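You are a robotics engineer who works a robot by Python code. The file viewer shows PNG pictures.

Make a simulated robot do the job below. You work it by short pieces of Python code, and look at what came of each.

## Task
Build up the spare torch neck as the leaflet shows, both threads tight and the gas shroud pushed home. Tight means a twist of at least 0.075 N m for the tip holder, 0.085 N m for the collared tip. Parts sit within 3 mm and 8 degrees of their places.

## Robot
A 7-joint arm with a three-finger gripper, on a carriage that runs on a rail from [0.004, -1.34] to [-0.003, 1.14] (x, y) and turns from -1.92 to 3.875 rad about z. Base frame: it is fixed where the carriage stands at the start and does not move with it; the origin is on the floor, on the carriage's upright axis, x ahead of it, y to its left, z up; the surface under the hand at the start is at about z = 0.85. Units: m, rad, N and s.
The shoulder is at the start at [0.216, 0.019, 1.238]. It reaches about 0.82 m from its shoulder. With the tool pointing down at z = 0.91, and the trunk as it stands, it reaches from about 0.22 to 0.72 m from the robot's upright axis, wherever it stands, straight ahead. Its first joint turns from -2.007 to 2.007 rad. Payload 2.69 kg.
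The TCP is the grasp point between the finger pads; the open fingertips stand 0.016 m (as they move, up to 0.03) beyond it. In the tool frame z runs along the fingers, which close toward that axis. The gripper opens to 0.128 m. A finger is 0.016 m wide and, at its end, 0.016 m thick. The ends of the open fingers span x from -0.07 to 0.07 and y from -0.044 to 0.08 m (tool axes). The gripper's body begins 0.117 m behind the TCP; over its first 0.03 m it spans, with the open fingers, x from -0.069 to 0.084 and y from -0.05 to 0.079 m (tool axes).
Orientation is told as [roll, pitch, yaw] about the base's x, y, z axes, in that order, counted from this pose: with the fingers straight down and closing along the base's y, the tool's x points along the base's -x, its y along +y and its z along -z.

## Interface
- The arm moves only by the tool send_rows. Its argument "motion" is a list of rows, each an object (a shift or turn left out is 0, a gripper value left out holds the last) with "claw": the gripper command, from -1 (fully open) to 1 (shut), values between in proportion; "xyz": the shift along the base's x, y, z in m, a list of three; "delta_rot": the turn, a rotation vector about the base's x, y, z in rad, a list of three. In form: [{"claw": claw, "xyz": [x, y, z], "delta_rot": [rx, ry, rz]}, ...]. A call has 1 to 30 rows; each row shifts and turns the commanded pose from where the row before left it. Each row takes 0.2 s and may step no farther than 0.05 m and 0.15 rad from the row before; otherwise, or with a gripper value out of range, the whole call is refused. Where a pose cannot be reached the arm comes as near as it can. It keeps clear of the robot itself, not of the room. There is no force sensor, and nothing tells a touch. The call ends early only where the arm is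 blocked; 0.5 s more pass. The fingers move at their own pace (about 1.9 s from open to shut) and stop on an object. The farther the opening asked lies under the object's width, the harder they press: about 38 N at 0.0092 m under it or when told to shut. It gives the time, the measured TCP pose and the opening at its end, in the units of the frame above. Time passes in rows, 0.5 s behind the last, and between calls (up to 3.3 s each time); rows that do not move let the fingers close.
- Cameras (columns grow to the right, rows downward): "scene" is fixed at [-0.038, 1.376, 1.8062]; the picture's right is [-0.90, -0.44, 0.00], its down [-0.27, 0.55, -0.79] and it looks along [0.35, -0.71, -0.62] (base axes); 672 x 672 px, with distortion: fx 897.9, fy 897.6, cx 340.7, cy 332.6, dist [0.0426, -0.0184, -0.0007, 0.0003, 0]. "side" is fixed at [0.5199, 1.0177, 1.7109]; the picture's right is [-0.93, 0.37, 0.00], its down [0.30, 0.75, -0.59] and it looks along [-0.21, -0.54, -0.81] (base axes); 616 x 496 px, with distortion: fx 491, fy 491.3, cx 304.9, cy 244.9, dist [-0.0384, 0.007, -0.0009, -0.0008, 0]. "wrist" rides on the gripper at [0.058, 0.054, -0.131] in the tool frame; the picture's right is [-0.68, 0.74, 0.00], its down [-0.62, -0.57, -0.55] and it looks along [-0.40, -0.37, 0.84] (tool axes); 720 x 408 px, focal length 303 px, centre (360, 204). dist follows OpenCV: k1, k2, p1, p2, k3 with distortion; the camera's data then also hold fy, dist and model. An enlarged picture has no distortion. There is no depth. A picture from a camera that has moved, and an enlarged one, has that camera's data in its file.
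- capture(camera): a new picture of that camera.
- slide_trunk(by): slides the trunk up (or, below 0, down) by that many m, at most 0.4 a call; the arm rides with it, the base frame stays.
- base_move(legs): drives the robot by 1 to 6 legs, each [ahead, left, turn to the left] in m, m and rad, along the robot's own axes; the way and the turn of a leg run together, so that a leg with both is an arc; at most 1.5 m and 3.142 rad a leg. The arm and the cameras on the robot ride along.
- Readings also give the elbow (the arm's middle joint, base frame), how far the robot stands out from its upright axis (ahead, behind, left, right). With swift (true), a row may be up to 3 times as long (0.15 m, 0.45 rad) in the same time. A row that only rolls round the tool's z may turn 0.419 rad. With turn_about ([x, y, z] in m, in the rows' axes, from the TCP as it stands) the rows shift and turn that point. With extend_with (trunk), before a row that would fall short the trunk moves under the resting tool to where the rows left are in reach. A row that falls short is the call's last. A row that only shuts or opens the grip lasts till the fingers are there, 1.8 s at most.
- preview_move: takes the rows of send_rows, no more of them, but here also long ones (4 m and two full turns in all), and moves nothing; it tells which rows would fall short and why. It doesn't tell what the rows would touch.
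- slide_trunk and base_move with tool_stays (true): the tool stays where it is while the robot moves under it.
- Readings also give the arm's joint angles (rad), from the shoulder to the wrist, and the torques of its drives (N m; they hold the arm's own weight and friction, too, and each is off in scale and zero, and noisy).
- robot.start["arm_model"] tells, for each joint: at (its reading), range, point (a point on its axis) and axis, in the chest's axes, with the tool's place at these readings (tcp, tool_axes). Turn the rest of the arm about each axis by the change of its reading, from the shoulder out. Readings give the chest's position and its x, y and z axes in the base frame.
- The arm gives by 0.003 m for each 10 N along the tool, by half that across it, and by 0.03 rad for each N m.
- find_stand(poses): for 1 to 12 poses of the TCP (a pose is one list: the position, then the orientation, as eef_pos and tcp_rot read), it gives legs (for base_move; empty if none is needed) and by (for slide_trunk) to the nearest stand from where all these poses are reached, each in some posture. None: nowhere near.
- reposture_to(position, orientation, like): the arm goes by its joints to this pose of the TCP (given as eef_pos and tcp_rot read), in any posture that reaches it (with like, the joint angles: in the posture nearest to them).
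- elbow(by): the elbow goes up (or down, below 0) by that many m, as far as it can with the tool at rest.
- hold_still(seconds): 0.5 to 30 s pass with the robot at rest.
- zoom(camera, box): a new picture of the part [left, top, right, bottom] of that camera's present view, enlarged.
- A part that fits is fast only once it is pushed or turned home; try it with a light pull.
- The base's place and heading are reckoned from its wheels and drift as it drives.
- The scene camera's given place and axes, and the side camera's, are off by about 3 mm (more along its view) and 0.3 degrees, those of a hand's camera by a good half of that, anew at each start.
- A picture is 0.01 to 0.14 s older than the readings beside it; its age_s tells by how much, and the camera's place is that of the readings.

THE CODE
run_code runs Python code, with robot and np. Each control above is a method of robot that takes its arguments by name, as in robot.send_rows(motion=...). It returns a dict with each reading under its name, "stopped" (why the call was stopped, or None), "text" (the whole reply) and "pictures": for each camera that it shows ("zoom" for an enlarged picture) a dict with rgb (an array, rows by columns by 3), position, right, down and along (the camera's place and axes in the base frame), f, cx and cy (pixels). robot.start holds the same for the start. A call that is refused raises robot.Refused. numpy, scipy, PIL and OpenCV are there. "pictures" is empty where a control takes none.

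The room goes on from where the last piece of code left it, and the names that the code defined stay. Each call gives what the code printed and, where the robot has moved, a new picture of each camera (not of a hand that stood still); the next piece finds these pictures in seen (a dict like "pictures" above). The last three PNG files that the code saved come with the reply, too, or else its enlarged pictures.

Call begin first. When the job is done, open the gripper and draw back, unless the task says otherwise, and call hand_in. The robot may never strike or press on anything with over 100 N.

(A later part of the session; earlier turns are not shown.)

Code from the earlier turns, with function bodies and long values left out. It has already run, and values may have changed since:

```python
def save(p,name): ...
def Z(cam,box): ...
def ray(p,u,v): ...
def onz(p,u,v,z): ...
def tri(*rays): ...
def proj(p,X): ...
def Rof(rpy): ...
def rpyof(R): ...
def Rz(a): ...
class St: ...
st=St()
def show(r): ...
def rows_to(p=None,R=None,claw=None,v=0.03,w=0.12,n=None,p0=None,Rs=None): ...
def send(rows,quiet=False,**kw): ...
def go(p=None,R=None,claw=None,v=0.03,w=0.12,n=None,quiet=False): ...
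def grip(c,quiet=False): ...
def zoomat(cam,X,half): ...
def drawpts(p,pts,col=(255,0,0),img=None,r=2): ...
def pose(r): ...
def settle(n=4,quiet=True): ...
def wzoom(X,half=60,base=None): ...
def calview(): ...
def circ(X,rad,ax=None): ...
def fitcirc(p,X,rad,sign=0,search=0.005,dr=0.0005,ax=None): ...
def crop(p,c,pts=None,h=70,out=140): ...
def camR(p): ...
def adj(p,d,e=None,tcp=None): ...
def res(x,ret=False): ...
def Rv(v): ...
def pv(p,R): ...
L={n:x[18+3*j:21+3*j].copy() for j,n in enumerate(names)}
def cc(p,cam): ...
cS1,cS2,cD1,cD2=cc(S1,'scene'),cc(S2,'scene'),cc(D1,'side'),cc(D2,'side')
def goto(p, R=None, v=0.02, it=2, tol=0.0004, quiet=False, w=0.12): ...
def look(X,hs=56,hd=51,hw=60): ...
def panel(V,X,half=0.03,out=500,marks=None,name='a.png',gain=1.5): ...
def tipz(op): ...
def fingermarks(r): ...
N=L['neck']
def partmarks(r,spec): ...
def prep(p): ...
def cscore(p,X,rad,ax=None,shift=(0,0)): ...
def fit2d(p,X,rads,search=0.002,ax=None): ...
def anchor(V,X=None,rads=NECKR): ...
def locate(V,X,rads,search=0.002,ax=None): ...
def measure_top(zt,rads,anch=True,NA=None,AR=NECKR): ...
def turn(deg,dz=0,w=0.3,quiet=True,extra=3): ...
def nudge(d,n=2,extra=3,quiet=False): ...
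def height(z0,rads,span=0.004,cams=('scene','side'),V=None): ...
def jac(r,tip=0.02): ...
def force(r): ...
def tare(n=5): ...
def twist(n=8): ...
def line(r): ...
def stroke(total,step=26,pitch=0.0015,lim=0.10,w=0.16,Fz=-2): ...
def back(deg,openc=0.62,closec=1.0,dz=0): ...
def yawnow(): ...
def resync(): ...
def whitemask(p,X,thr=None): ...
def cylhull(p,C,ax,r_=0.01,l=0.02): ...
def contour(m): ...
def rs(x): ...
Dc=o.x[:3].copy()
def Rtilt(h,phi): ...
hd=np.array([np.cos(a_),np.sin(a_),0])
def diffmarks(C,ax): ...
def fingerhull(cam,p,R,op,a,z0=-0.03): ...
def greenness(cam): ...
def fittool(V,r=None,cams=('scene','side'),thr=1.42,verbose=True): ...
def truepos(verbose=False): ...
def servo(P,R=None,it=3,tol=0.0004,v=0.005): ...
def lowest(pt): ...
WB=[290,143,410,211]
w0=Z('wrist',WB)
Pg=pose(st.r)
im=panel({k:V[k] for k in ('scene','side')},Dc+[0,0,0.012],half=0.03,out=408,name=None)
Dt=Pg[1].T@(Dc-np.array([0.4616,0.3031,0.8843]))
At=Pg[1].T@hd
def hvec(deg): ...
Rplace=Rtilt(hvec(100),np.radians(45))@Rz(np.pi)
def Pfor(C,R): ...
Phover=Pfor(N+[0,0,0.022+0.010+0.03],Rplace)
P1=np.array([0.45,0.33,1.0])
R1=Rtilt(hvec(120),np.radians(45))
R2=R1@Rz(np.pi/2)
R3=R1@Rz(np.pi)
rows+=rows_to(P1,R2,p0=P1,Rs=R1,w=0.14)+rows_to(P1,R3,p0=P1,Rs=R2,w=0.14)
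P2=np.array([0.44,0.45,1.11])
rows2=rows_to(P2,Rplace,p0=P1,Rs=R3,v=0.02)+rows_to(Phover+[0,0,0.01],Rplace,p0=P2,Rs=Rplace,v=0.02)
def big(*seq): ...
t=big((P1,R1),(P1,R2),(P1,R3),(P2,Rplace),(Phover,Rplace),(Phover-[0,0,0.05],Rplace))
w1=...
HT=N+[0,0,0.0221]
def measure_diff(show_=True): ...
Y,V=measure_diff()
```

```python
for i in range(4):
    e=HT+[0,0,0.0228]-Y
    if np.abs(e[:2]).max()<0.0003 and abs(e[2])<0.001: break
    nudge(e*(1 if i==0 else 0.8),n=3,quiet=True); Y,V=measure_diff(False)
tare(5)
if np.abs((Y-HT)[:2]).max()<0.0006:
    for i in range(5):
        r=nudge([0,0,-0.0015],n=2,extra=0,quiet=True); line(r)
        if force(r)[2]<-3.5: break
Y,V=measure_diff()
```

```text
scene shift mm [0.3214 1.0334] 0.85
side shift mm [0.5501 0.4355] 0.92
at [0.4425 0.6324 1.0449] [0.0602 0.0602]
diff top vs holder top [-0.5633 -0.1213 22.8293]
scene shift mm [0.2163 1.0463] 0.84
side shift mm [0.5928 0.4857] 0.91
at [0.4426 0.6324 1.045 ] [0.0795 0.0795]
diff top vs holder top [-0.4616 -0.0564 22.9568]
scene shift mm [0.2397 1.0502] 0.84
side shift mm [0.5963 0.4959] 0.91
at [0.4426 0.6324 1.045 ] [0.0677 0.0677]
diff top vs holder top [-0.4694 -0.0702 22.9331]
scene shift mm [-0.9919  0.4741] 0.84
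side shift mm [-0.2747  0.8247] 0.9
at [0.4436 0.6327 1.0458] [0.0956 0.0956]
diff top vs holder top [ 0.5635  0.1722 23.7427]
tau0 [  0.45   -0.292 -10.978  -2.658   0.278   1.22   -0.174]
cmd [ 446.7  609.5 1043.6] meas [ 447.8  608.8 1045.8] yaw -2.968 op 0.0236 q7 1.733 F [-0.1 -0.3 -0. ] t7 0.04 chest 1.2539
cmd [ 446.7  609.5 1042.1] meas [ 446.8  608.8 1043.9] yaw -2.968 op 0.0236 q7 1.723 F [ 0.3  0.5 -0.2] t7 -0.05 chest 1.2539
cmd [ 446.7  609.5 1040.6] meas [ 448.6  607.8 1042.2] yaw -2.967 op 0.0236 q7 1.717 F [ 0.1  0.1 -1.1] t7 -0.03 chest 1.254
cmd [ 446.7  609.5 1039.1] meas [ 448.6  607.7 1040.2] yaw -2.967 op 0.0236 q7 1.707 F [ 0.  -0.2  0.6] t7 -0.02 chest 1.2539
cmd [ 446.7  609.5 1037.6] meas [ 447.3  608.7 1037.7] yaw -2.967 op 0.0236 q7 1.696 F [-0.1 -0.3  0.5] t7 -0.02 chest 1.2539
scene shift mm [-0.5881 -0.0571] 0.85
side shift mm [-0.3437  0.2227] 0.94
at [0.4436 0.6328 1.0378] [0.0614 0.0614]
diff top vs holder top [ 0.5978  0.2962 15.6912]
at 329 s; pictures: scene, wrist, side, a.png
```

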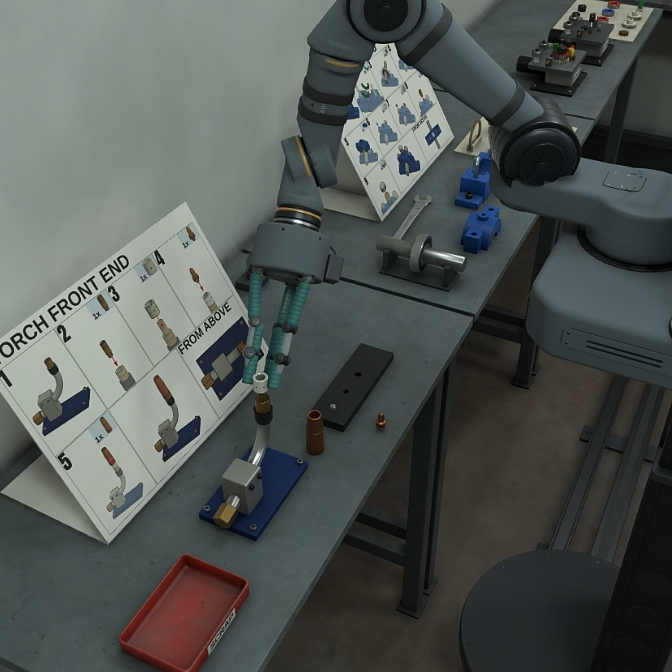

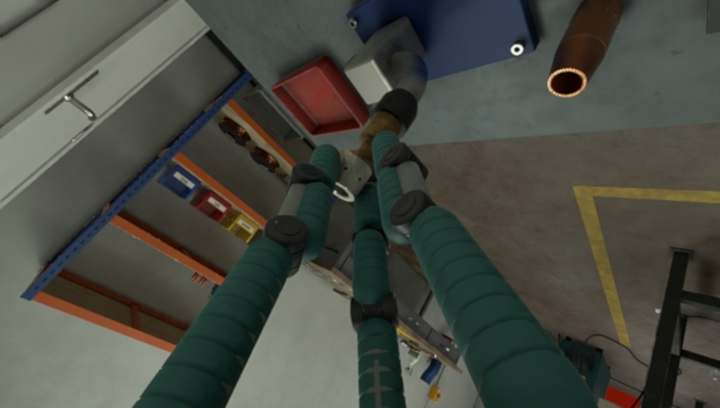

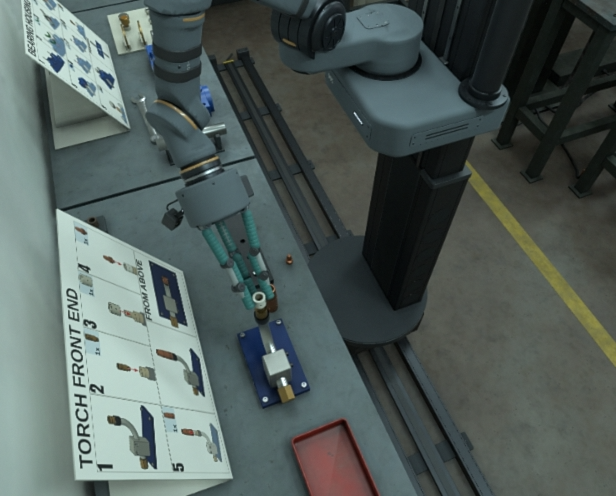

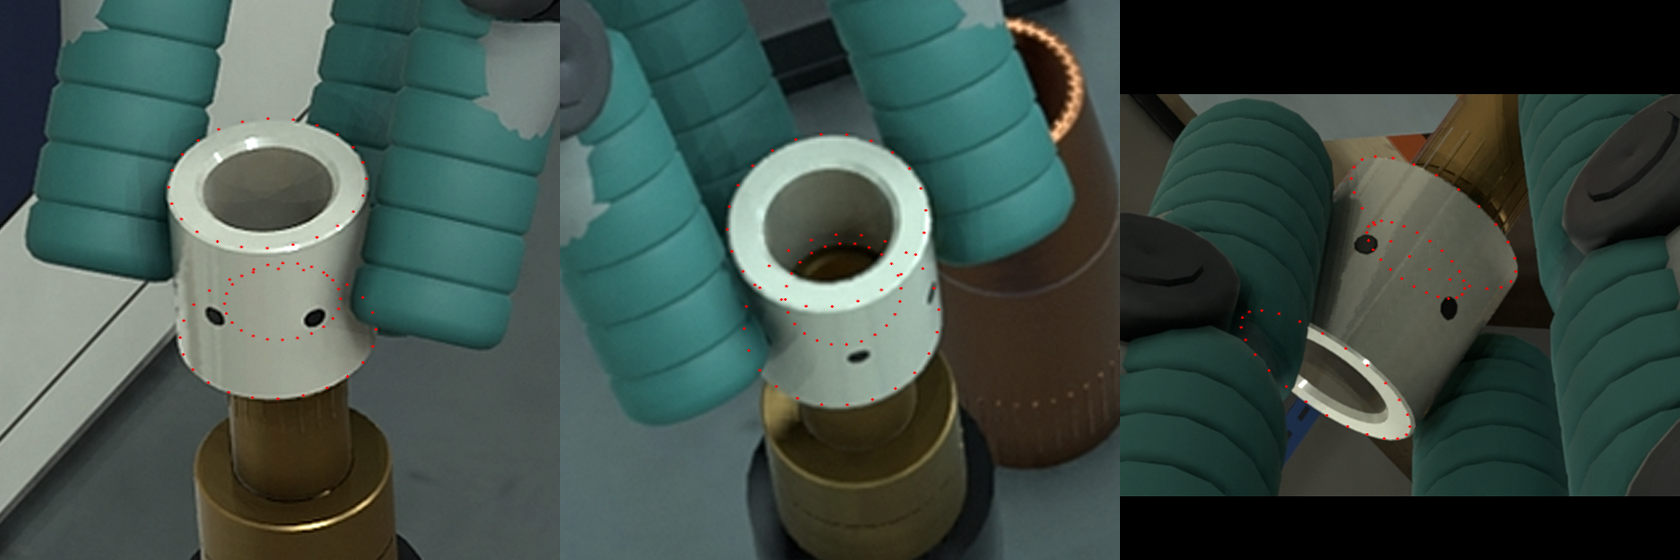

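```python
nudge([-0.0003,-0.0002,-0.001],n=1,extra=0,quiet=True)
for i in range(8):
    r=nudge([0,0,-0.002],n=2,extra=0,quiet=True); line(r)
    if force(r)[2]<-3.5 or np.abs(force(r)[:2]).max()>5: break
Y,V=measure_diff()
```

```text
cmd [ 446.4  609.3 1034.6] meas [ 446.4  608.1 1034.6] yaw -2.967 op 0.0236 q7 1.677 F [-0.3 -0.6  0.8] t7 -0.02 chest 1.2539
cmd [ 446.4  609.3 1032.6] meas [ 446.7  608.3 1033. ] yaw -2.965 op 0.0236 q7 1.672 F [-0.1 -0.2  0.2] t7 0.00 chest 1.2539
cmd [ 446.4  609.3 1030.6] meas [ 446.6  607.6 1028.9] yaw -2.966 op 0.0236 q7 1.663 F [-0.1 -0.5  0.6] t7 -0.02 chest 1.2539
cmd [ 446.4  609.3 1028.6] meas [ 448.7  607.6 1030.1] yaw -2.966 op 0.0236 q7 1.658 F [-0.2 -0.4  0.6] t7 0.01 chest 1.2539
cmd [ 446.4  609.3 1026.6] meas [ 447.3  608.6 1025.6] yaw -2.968 op 0.0236 q7 1.646 F [-0.3 -0.9  1. ] t7 0.01 chest 1.2539
cmd [ 446.4  609.3 1024.6] meas [ 447.1  609.4 1025.5] yaw -2.967 op 0.0236 q7 1.637 F [-0.2 -0.2  0.7] t7 -0.05 chest 1.2539
cmd [ 446.4  609.3 1022.6] meas [ 447.   608.4 1023.8] yaw -2.967 op 0.0236 q7 1.628 F [-0.4 -0.3  0.5] t7 0.01 chest 1.2539
cmd [ 446.4  609.3 1020.6] meas [ 448.7  609.4 1021.1] yaw -2.968 op 0.0236 q7 1.621 F [-0.7 -1.7  1.1] t7 -0.01 chest 1.254
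scene shift mm [ 1.5335 -0.0686] 1.25
side shift mm [ 1.2777 -0.9702] 1.15
at [0.443  0.6328 1.0213] [0.0257 0.0257]
diff top vs holder top [ 0.0144  0.2922 -0.7249]
at 334 s; pictures: scene, wrist, side, a.png
```

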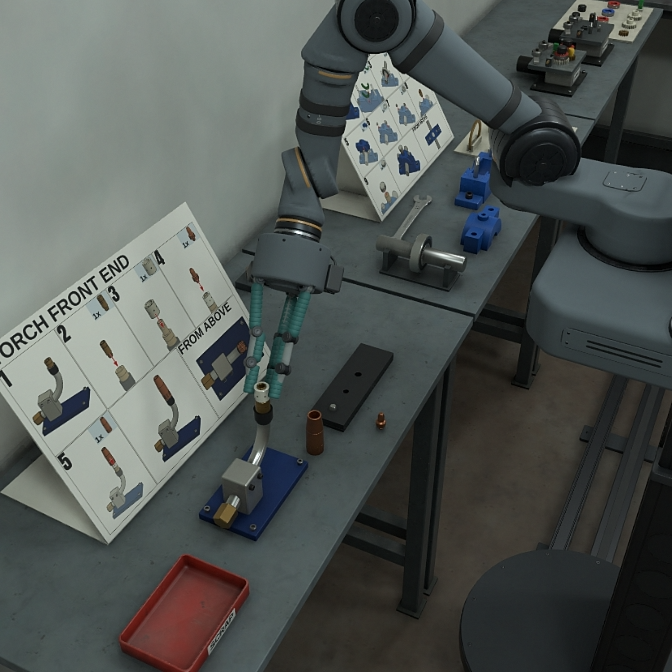

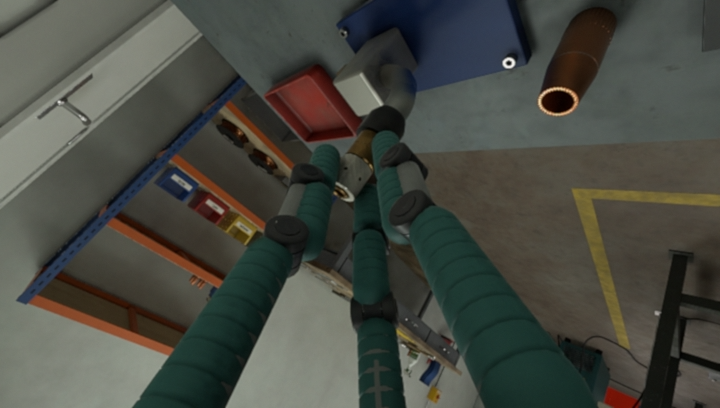

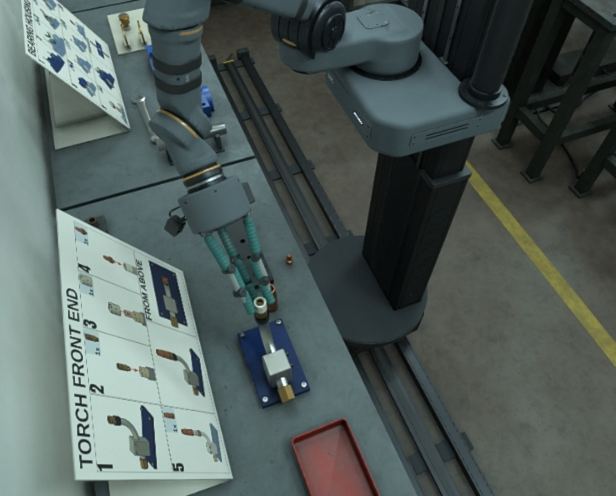

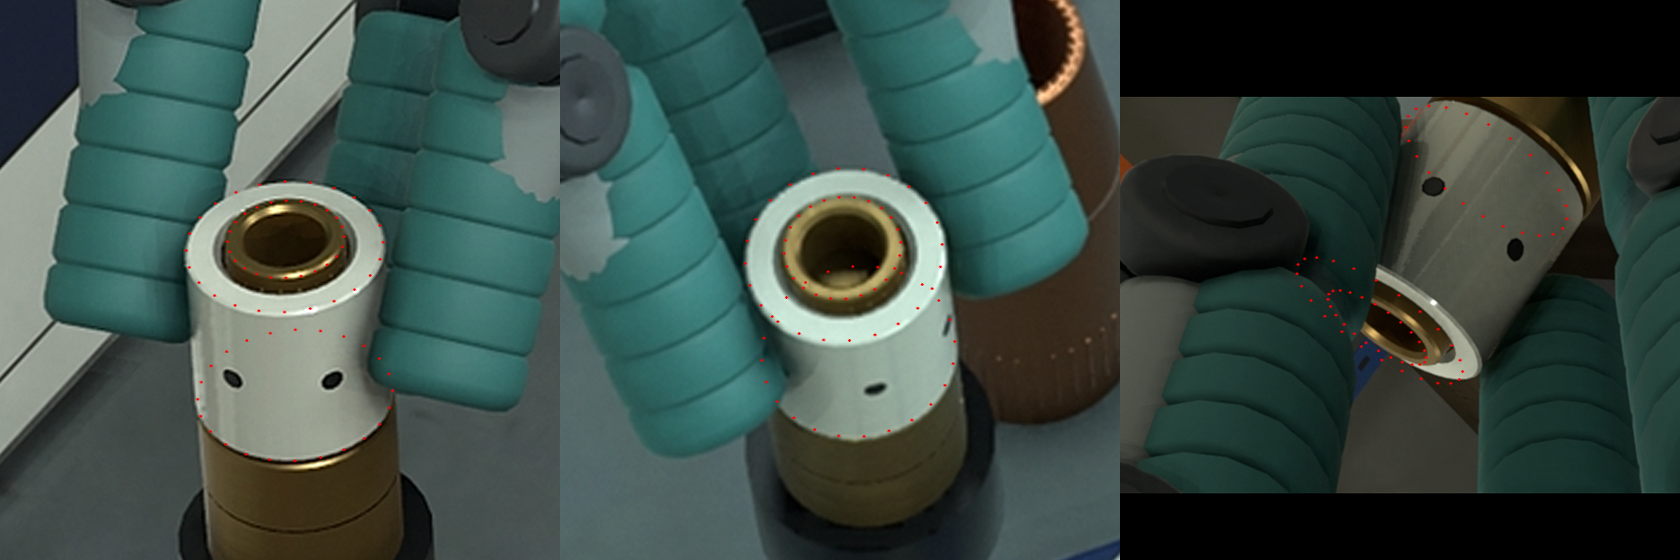

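```python
line(nudge([0,0,-0.001],n=1,extra=1,quiet=True))
grip(0.6,True); grip(0.45,True)
go(st.p-st.R[:,2]*0.05,v=0.008,quiet=True)
height(0.020,[(0.0096,0)],span=0.003)
resync()
P1=np.array([0.42,0.50,1.09]); Ra=Rtilt(hvec(100),np.radians(45))
t=big((P1,Rplace),(P1,Ra@Rz(np.pi/2)),(P1,Ra),([0.39,0.48,1.03],Rof([0,0,0])),([0.338,0.4727,0.93],Rof([0,0,0])),([0.338,0.4727,0.885],Rof([0,0,0]))); print(t)
go(P1,quiet=True); go(P1,Ra@Rz(np.pi/2),quiet=True,w=0.14); go(P1,Ra,quiet=True,w=0.14); go([0.39,0.48,1.03],Rof([0,0,0]),w=0.1)
TP=L['tip']
r=goto([TP[0],TP[1],0.935],Rof([0,0,0]),it=1)
V=look(TP-[0,0,0.015]); V2={'s':cS2,'d':cD2,'w':V['wrist']}
panel(V2,TP-[0,0,0.015],half=0.02,out=560,gain=1.7,marks=np.vstack([circ(TP,0.003)[::4],circ(TP-[0,0,0.016],0.0078)[::3],circ(TP-[0,0,0.024],0.0078)[::3],circ(TP-[0,0,0.031],0.003)[::4]]));
```

```text
cmd [ 446.4  609.3 1019.6] meas [ 448.8  609.3 1021.1] yaw -2.966 op 0.0236 q7 1.621 F [-0.2 -0.7  0.1] t7 -0.01 chest 1.2539
height {'scene': (np.float64(20.3), np.float64(0.38)), 'side': (np.float64(19.5), np.float64(0.48))}
every row is in reach
t 347.9 pos [0.3908 0.4807 1.029 ] rot [-0.004  0.    -0.002] open 0.0349 stop None
   q [-0.192 -0.606  0.351  2.396 -0.119  0.459  0.681] tau [ 0.57 -0.64 -8.04 -2.7  -0.14 -0.05 -0.13]
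t 350.6 pos [0.3376 0.4721 0.9346] rot [-0.004  0.    -0.002] open 0.0349 stop None
   q [-0.01  -1.021  0.623  2.501 -0.007  0.024  1.025] tau [ 0.63 -0.25 -8.78 -0.78 -0.01  0.04 -0.21]
at 351 s; pictures: scene, wrist, side, a.png
```

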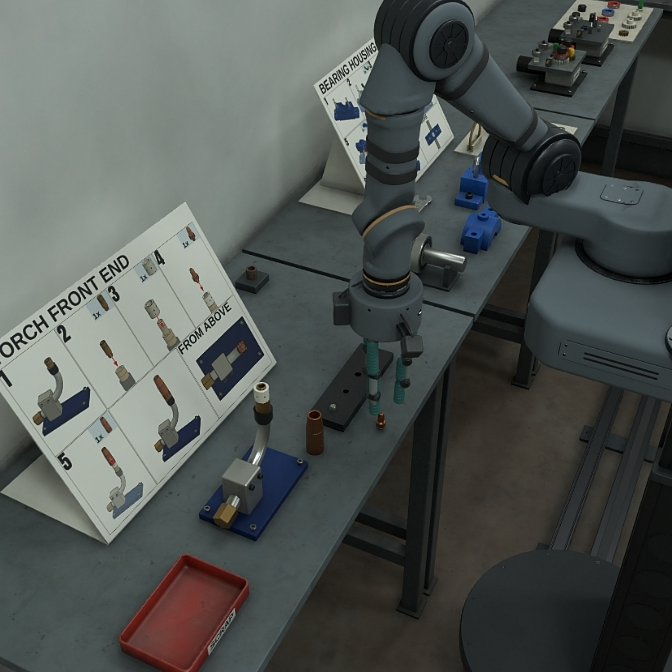

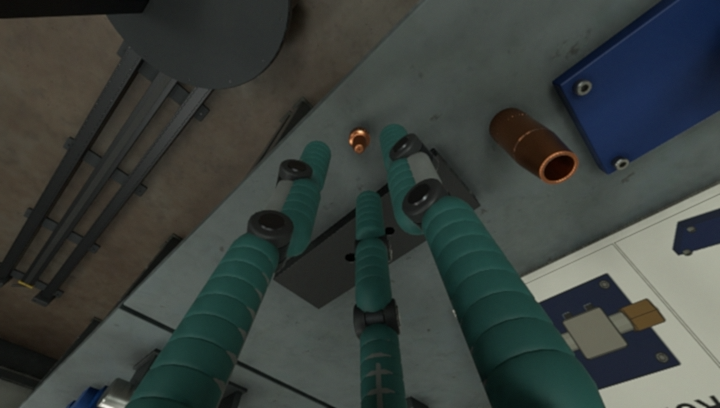

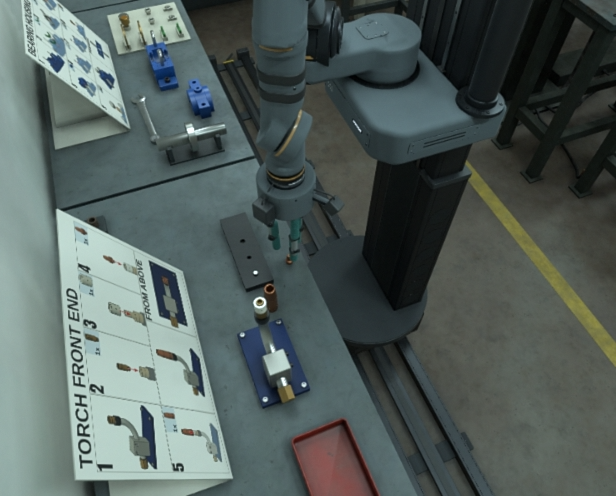

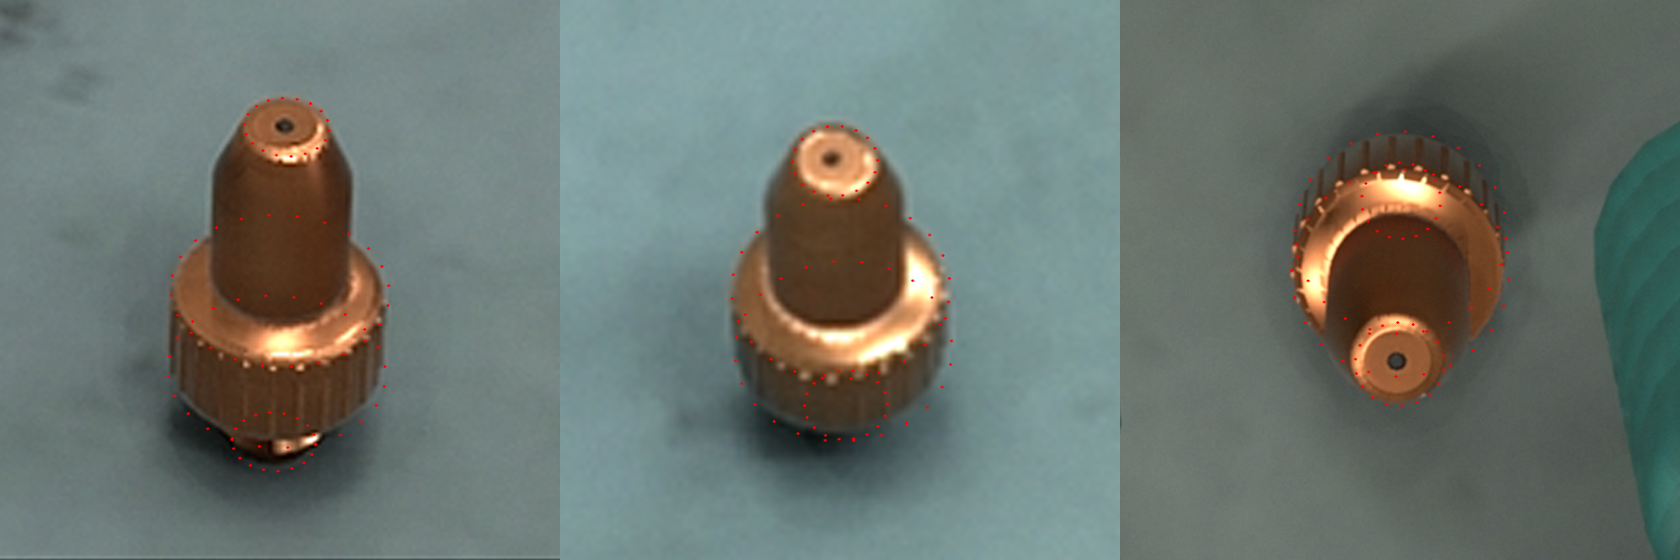

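```python
TP=np.array([0.3380,0.4726,0.8813])
grip(0.6,True)
goto([TP[0],TP[1],0.915],it=0)
pt,V=servo([TP[0],TP[1],0.913],Rof([0,0,0]),it=1)
pt,V=servo([TP[0],TP[1],0.8860],Rof([0,0,0]),it=3,tol=0.0005); show(st.r)
rr=dict(st.r); rr['eef_pos']=pt
V=look(TP-[0,0,0.015]); panel(V,TP-[0,0,0.015],half=0.03,out=560,marks=fingermarks(rr));
```

```text
t 352.3 pos [0.3364 0.4727 0.9135] rot [-0.004  0.    -0.002] open 0.0257 stop None
   q [-0.009 -1.023  0.724  2.485  0.019 -0.073  1.047] tau [ 0.64 -0.25 -9.59  0.11 -0.15  0.03 -0.13]
 err [ 0.36 -1.95 -3.09] [ 0.004 -0.     0.002]
 err [-0.38 -0.05 -0.4 ] [ 0.004 -0.     0.002]
 err [ -0.37  -0.07 -27.41] [ 0.004 -0.     0.002]
 err [ 1.15 -0.42  0.97] [ 0.004 -0.     0.002]
 err [ 0.38 -0.85 -0.09] [ 0.004 -0.     0.002]
 err [-0.21  0.13 -0.07] [ 0.004 -0.     0.002]
t 356.9 pos [0.3376 0.4714 0.8849] rot [-0.004  0.    -0.002] open 0.0257 stop None
   q [ 0.009 -1.04   0.85   2.45   0.045 -0.178  1.075] tau [ 0.31 -0.28 -9.8   0.42 -0.07  0.05 -0.18]
at 357 s; pictures: scene, wrist, side, a.png
```

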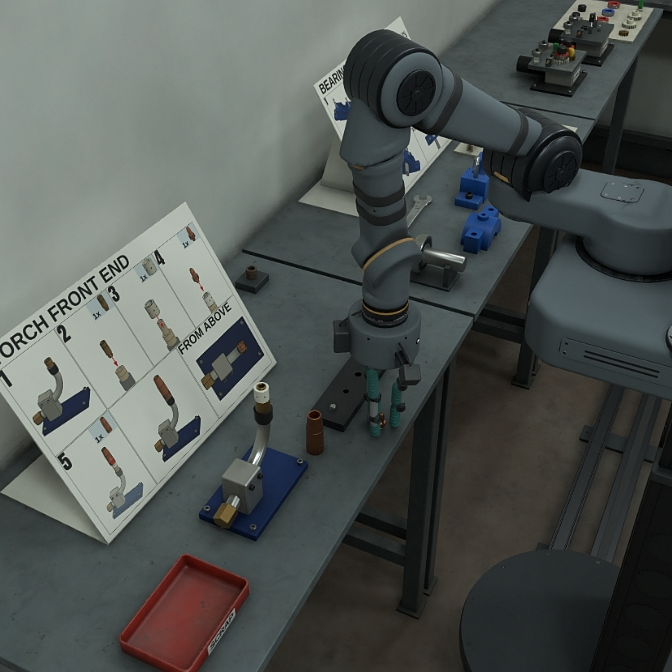

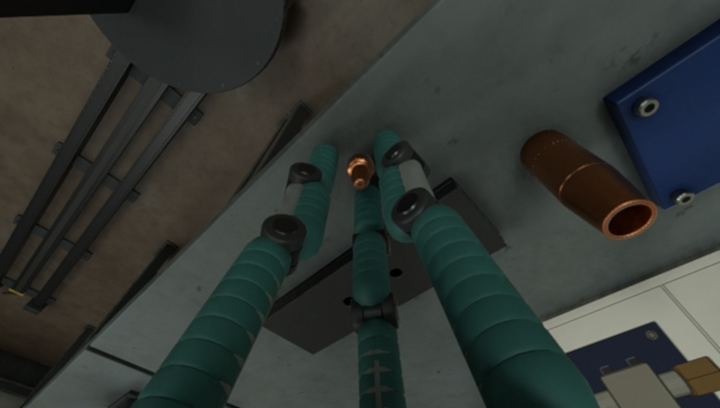

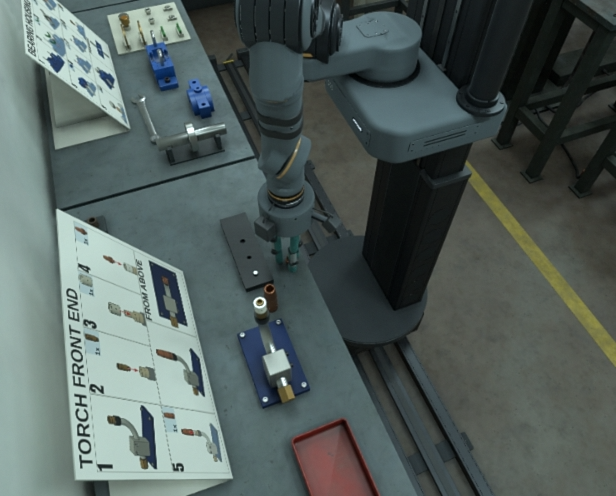

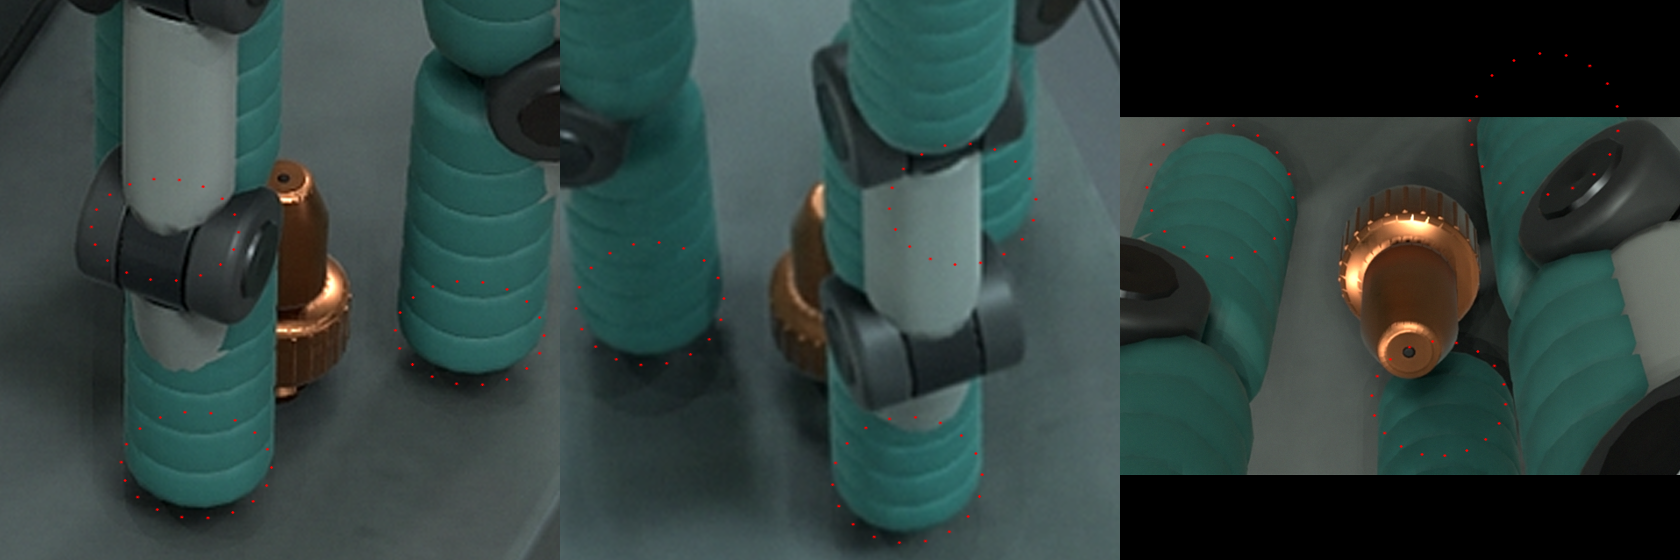

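```python
nudge([0,0,-0.0015],quiet=True); pt,V=truepos(True)
for c in (0.72,0.80,0.88,1.0): r=grip(c,True); print(c,r['opening'])
settle(1); pt,V=truepos(True); ZT=pt[2]-0.8813; print('tip top in tool z',ZT)
WB=[300,136,420,204]; w0=Z('wrist',WB)
resync()
go(st.p+[0,0,0.02],v=0.005,quiet=True); go([0.35,0.48,1.0],quiet=True); go([0.40,0.53,1.09],quiet=True)
w1=Z('wrist',WB); save(np.hstack([w0['rgb'],w1['rgb']]),'a.png')
go([0.42,0.58,1.09],Rof([0,0,np.radians(100)]),quiet=True)
st.Rt=Rof([0,0,np.radians(191)])
r=goto([N[0],N[1],1.085],it=0)
```

```text
true-reading mm [0.7776 1.3015 0.9324] med res 0.17 true [0.3387 0.4716 0.8839]
0.72 0.0177
0.8 0.0148
0.88 0.0148
1.0 0.0139
true-reading mm [0.7973 1.1202 0.9552] med res 0.19 true [0.3387 0.4714 0.8839]
tip top in tool z 0.0025552125594816566
t 371.7 pos [0.4424 0.6337 1.0855] rot [ 0.004  0.001 -2.945] open 0.0139 stop None
   q [-0.108 -0.888  0.642  1.515 -0.319  1.155 -2.658] tau [  0.72  -0.22 -12.67  -5.45  -0.11   0.05  -0.2 ]
at 372 s; pictures: scene, wrist, side, a.png
```

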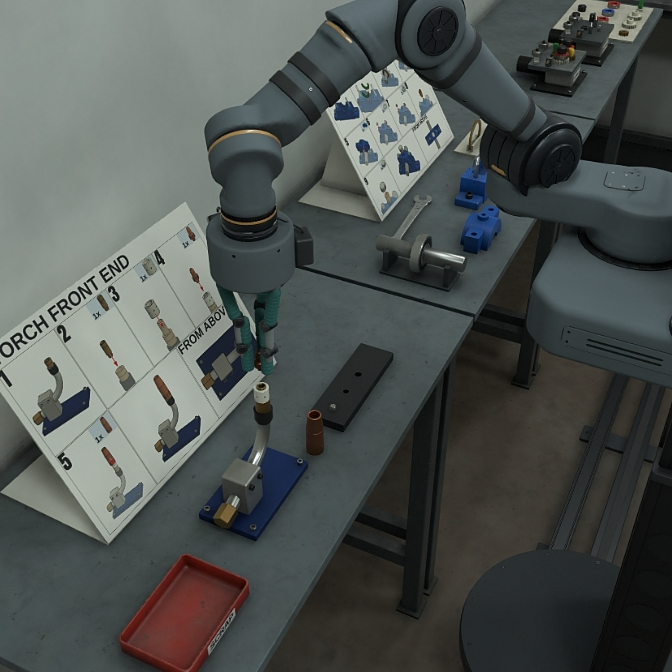

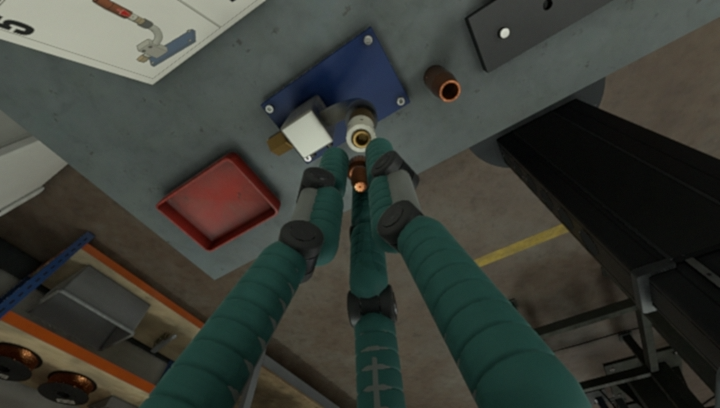

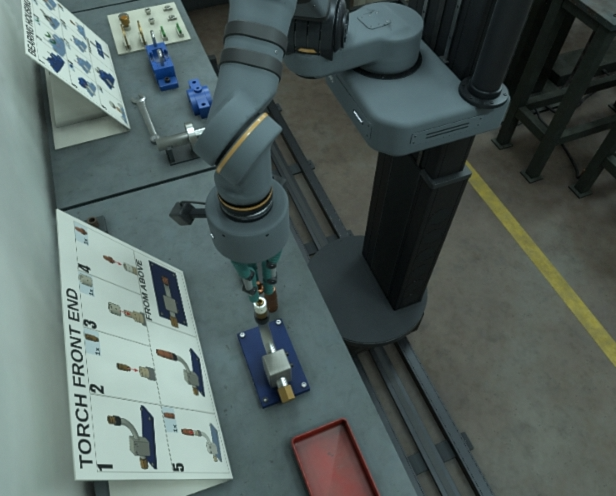

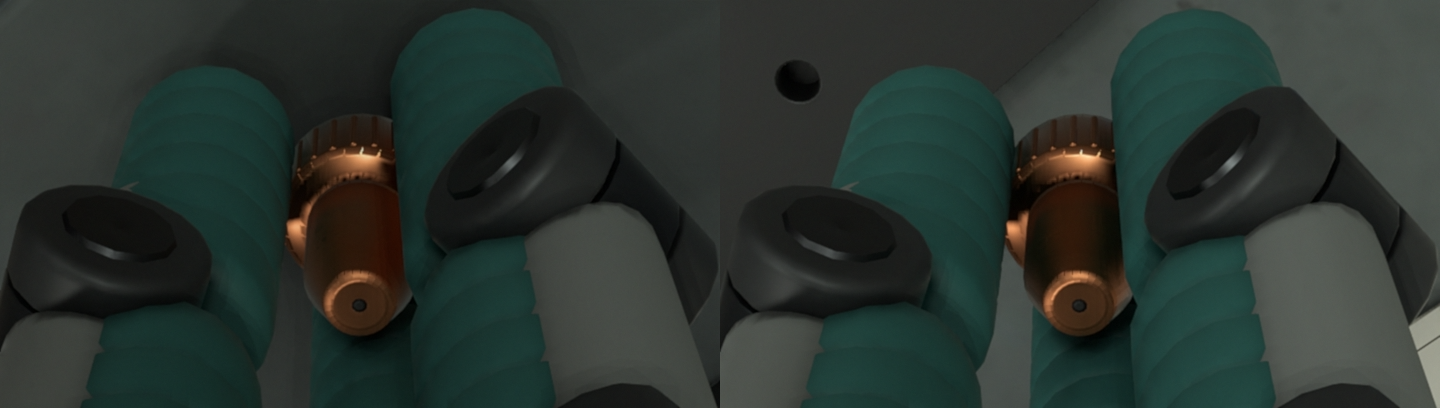

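```python
R191=Rof([0,0,np.radians(191)])
pt,V=servo([N[0],N[1],1.064],R191,it=1)
pt,V=servo([N[0],N[1],1.058],R191,it=4,tol=0.00035)
def tipmeasure():
    pt,V=truepos(); X=pt-[0,0,ZT]; V=look((X+HT)/2)
    anchor({'wrist':V['wrist']},HT-[0,0,0.002],[(0.0097,0),(0.007,0)])
    Y=locate(V,X,[(0.0006,0),(0.0025,0)],0.0012); print('tip top vs holder top',(Y-HT)*1000,' tool',(pt-HT)*1000)
    panel(V,(X+HT)/2,half=0.026,out=580,gain=1.5,marks=np.vstack([circ(Y,0.003)[::4],circ(Y-[0,0,0.0235],0.0075)[::3],circ(Y-[0,0,0.0305],0.003)[::4],circ(HT,0.0058)[::3]]))
    return Y
Y=tipmeasure()
```

```text
err [  0.99  -2.39 -22.09] [ 0.004  0.002 -0.005]
 err [1.32 0.43 0.14] [ 0.004  0.002 -0.005]
 err [ 1.31  0.43 -5.85] [ 0.004  0.002 -0.005]
 err [-0.63 -0.56 -0.09] [ 0.004  0.002 -0.005]
 err [0.13 0.   0.17] [ 0.004  0.002 -0.005]
wrist anchor shift mm [0.4334 1.1546] 0.38
scene shift mm [-0.2146  0.4479] 1.15
side shift mm [0.7739 0.9463] 1.1
wrist shift mm [-0.4398 -0.6244] 0.56
at [0.4429 0.633  1.0545] [0.4353 0.6097 0.395 ]
tip top vs holder top [-0.1369  0.4504 32.3872]  tool [-0.1405  0.0332 35.7814]
at 375 s; pictures: scene, wrist, side, a.png
```

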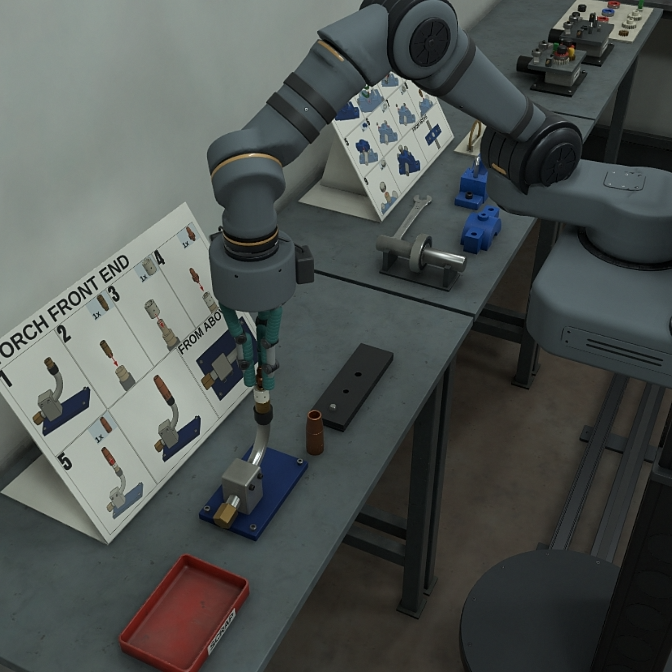

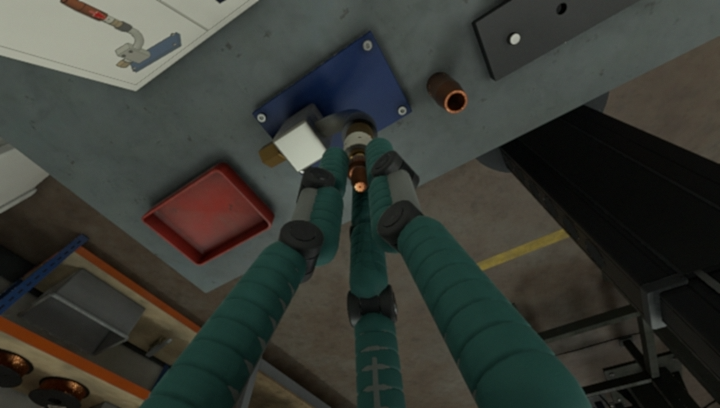

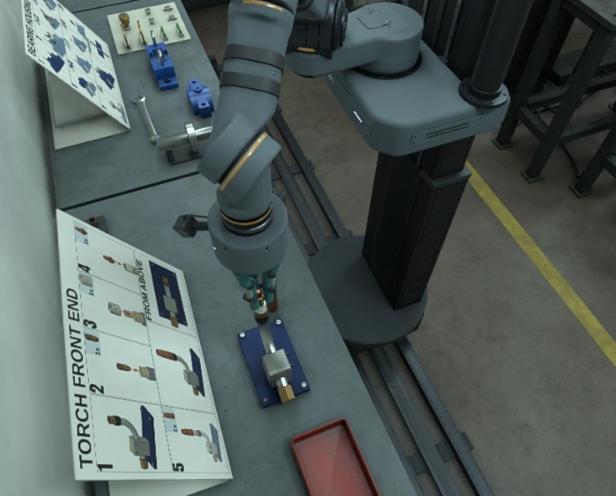

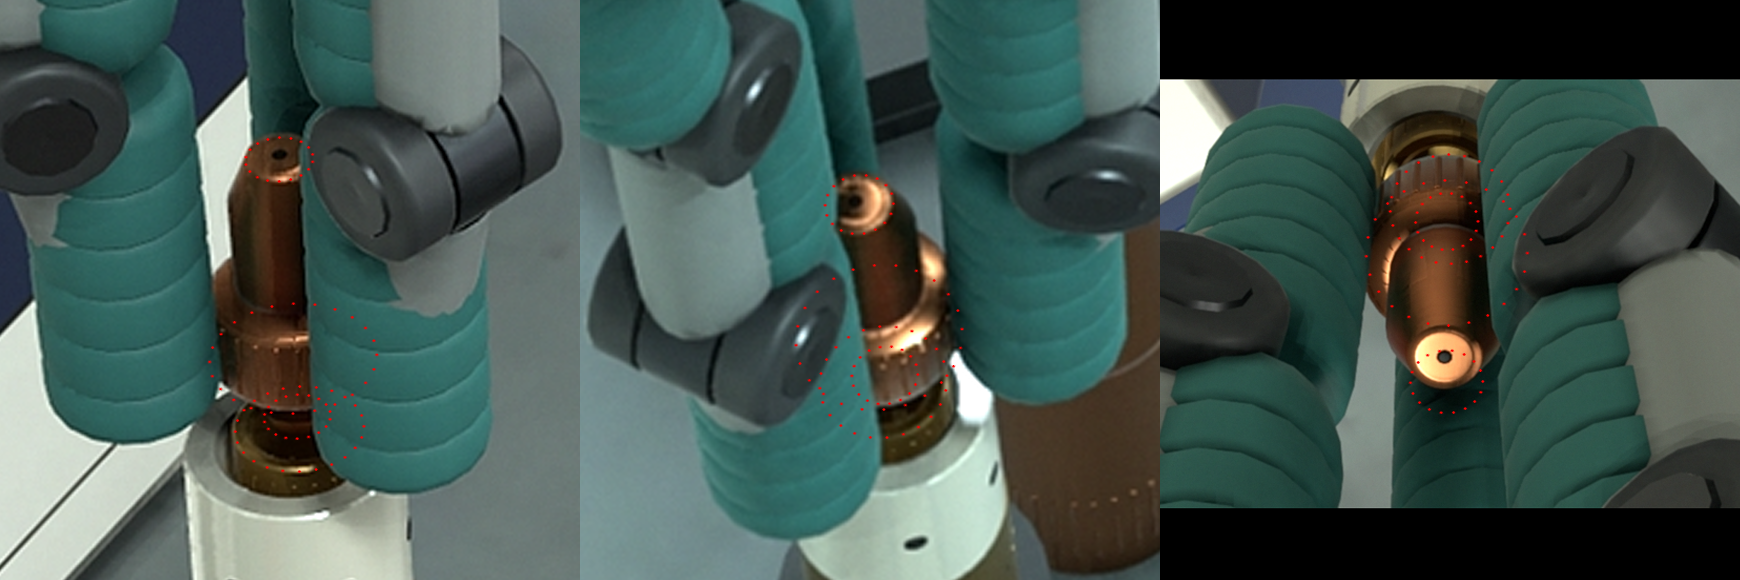

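```python
tare(6)
for i in range(8):
    r=nudge([0,0,-0.001],n=1,extra=1,quiet=True); line(r)
    if force(r)[2]<-4: break
pt,V=truepos(); print('tool vs holder top',(pt-HT)*1000,'tip bottom',(pt[2]-0.0334-HT[2])*1000)
im1=panel(V,HT+[0,0,0.012],half=0.024,out=450,name=None)
if np.abs((pt-HT)[:2]).max()<0.0007 and pt[2]-0.0334-HT[2]<-0.0004:
    d=stroke(240,step=30,pitch=0.00125,Fz=-4)
    pt,V=truepos(); print('tool vs holder top',(pt-HT)*1000,'tip bottom',(pt[2]-0.0334-HT[2])*1000)
save(np.vstack([im1,panel(V,HT+[0,0,0.012],half=0.024,out=450,name=None)]),'a.png')
```

```text
tau0 [  0.47    -0.29   -13.2083  -4.9217  -0.11     0.0533  -0.1633]
cmd [ 444.8  630.1 1056. ] meas [ 443.9  631.  1055.8] yaw -2.945 op 0.0139 q7 -2.623 F [ 0.1  0.3 -0.6] t7 0.04 chest 1.2558
cmd [ 444.8  630.1 1055. ] meas [ 444.2  631.4 1055.6] yaw -2.945 op 0.0139 q7 -2.621 F [ 0.   0.2 -0.3] t7 0.04 chest 1.2558
cmd [ 444.8  630.1 1054. ] meas [ 443.7  632.5 1055.1] yaw -2.945 op 0.0139 q7 -2.621 F [-0.   0.1 -0.2] t7 0.02 chest 1.2559
cmd [ 444.8  630.1 1053. ] meas [ 443.7  632.5 1055.1] yaw -2.945 op 0.0139 q7 -2.623 F [ 0.4 -1.7 -2. ] t7 -0.03 chest 1.2559
cmd [ 444.8  630.1 1052. ] meas [ 443.7  632.5 1055.1] yaw -2.945 op 0.0139 q7 -2.623 F [ 0.7 -1.7 -5.1] t7 0.02 chest 1.256
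tool vs holder top [ 0.025   0.0122 32.9668] tip bottom -0.43322213356877803
cmd [ 444.8  630.2 1052. ] meas [ 443.6  632.5 1055. ] yaw 2.814 op 0.0139 q7 -2.096 F [-0.4 -0.2 -5.6] t7 0.04 chest 1.256
cmd [ 444.8  630.2 1052. ] meas [ 443.7  632.5 1054.9] yaw 2.291 op 0.0139 q7 -1.581 F [ 0.8 -0.6 -4.4] t7 0.05 chest 1.2562
cmd [ 444.8  630.2 1052. ] meas [ 443.7  632.4 1054.8] yaw 1.768 op 0.0139 q7 -1.056 F [-0.1 -0.8 -4.7] t7 0.04 chest 1.2562
cmd [ 444.8  630.2 1051.9] meas [ 443.8  632.4 1054.7] yaw 1.245 op 0.0139 q7 -0.545 F [ 1.5 -0.9 -5. ] t7 0.05 chest 1.2562
cmd [ 444.7  630.2 1051.9] meas [ 443.8  632.4 1054.6] yaw 0.715 op 0.0139 q7 -0.019 F [ 2.1 -1.1 -3.9] t7 0.03 chest 1.2562
cmd [ 444.7  630.3 1051.8] meas [ 443.5  631.6 1052.9] yaw 0.197 op 0.0139 q7 0.496 F [ 1.9 -1.  -3.8] t7 0.05 chest 1.2562
cmd [ 444.6  630.3 1051.7] meas [ 443.5  631.7 1052.8] yaw -0.333 op 0.0139 q7 1.023 F [ 2.1 -0.7 -5.7] t7 0.02 chest 1.2562
cmd [ 444.6  630.3 1051.8] meas [ 443.4  631.6 1052.7] yaw -0.856 op 0.0139 q7 1.546 F [ 0.7 -2.3 -4.1] t7 0.04 chest 1.2562
tool vs holder top [-0.0547 -0.172  32.0692] tip bottom -1.3307792637495819
at 390 s; pictures: scene, wrist, side, a.png
```

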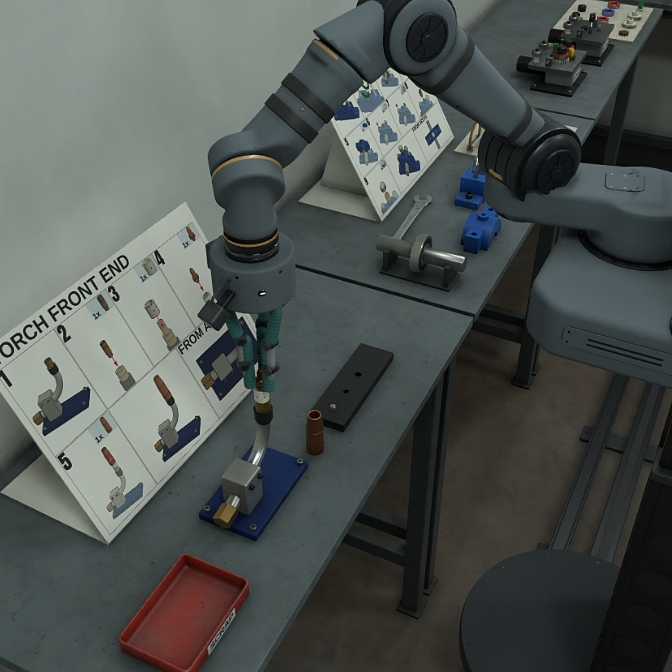

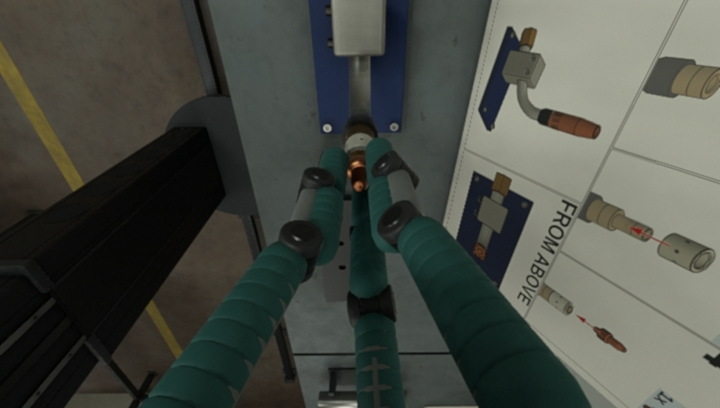

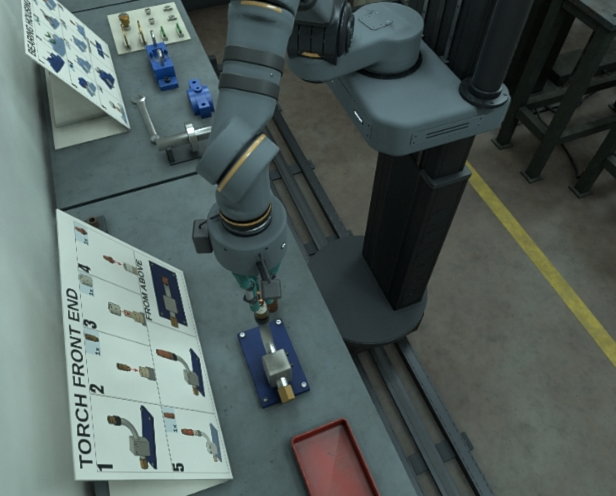

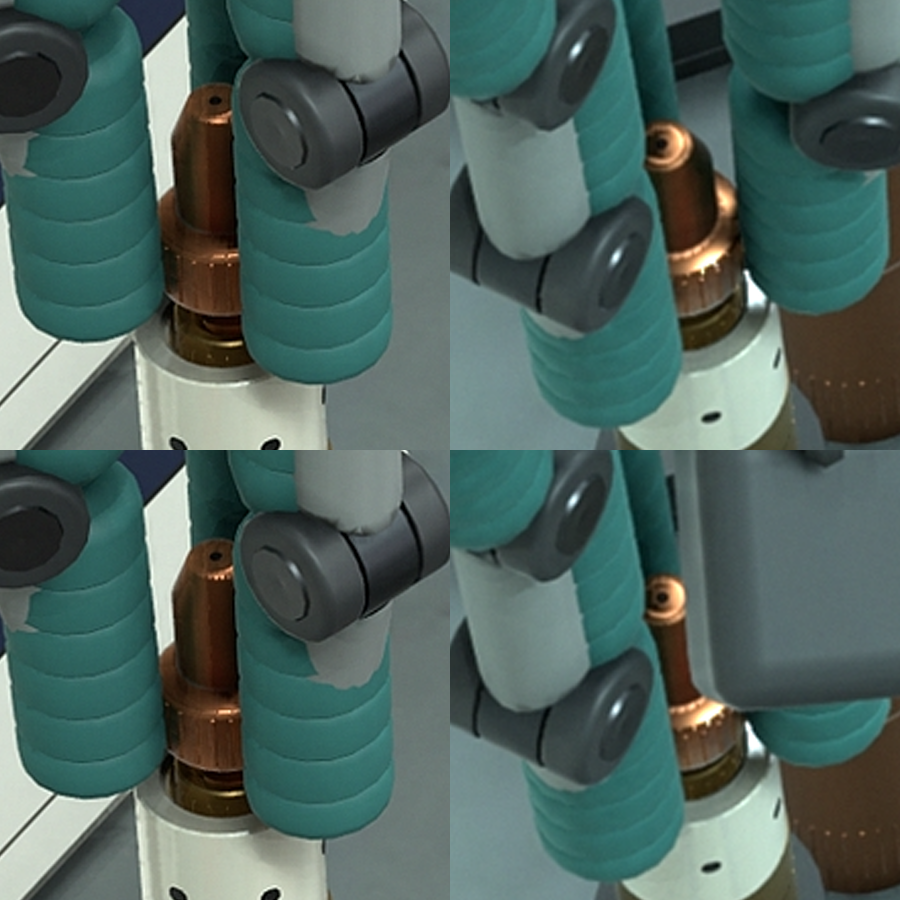

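```python
stroke(72,step=24,pitch=0.00125,Fz=-3)
p0,_=truepos()
r=nudge([0,0,0.0035],n=2,quiet=True); line(r); p1,_=truepos(); print('rise mm',(p1-p0)*1000); Fp=force(r)[2]
line(nudge([0,0,-0.002],n=2,quiet=True))
def tiptop():
    V={k:cc(zoomat(k,HT+[0,0,0.015],56 if k=='scene' else 51),k) for k in ('scene','side')}
    zs=np.arange(0.021,0.032,0.0001); s=[sum(cscore(p,HT+[0,0,z],0.0006)+cscore(p,HT+[0,0,z],0.0025) for p in V.values()) for z in zs]
    z=zs[int(np.argmax(s))]; print('tip top mm',round(z*1000,2),round(max(s),2)); return z,V
def regrip_tip():
    grip(0.58,True); turn(191-yawnow(),w=0.3)
    z,V=tiptop()
    servo([N[0],N[1],HT[2]+max(z+0.0032,0.0283)],R191,it=2,tol=0.0005); tare(6)
    grip(0.78,True); grip(1,True); line(settle(1)); return z,V
if Fp>3 and p1[2]-p0[2]<0.0008:
    z,V=regrip_tip(); panel(V,HT+[0,0,0.012],half=0.024,out=450)
    d=stroke(312,step=39,pitch=0.00125,Fz=-1.5)
```

```text
cmd [ 444.5  630.4 1051.8] meas [ 443.3  631.6 1052.6] yaw -1.275 op 0.0139 q7 1.969 F [ 0.8 -2.2 -4.3] t7 0.04 chest 1.2562
cmd [ 444.5  630.4 1051.8] meas [ 443.3  631.7 1052.5] yaw -1.696 op 0.0139 q7 2.388 F [ 0.4 -2.1 -4.5] t7 -0.02 chest 1.2562
cmd [ 444.5  630.5 1051.9] meas [ 443.4  631.6 1052.4] yaw -2.114 op 0.0139 q7 2.796 F [ 0.8 -2.  -5. ] t7 0.04 chest 1.2562
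cmd [ 444.5  630.5 1055.4] meas [ 443.4  631.7 1052.4] yaw -2.114 op 0.0139 q7 2.794 F [ 1.3 -2.2  2. ] t7 -0.02 chest 1.2569
rise mm [0.0485 0.071  0.1313]
cmd [ 444.5  630.5 1053.4] meas [ 443.5  631.7 1052.4] yaw -2.115 op 0.0139 q7 2.793 F [2.7 0.6 0.6] t7 0.00 chest 1.2569
at 395 s; pictures: scene, wrist, side, 756_zoom.png, 758_zoom.png, 759_zoom.png
```

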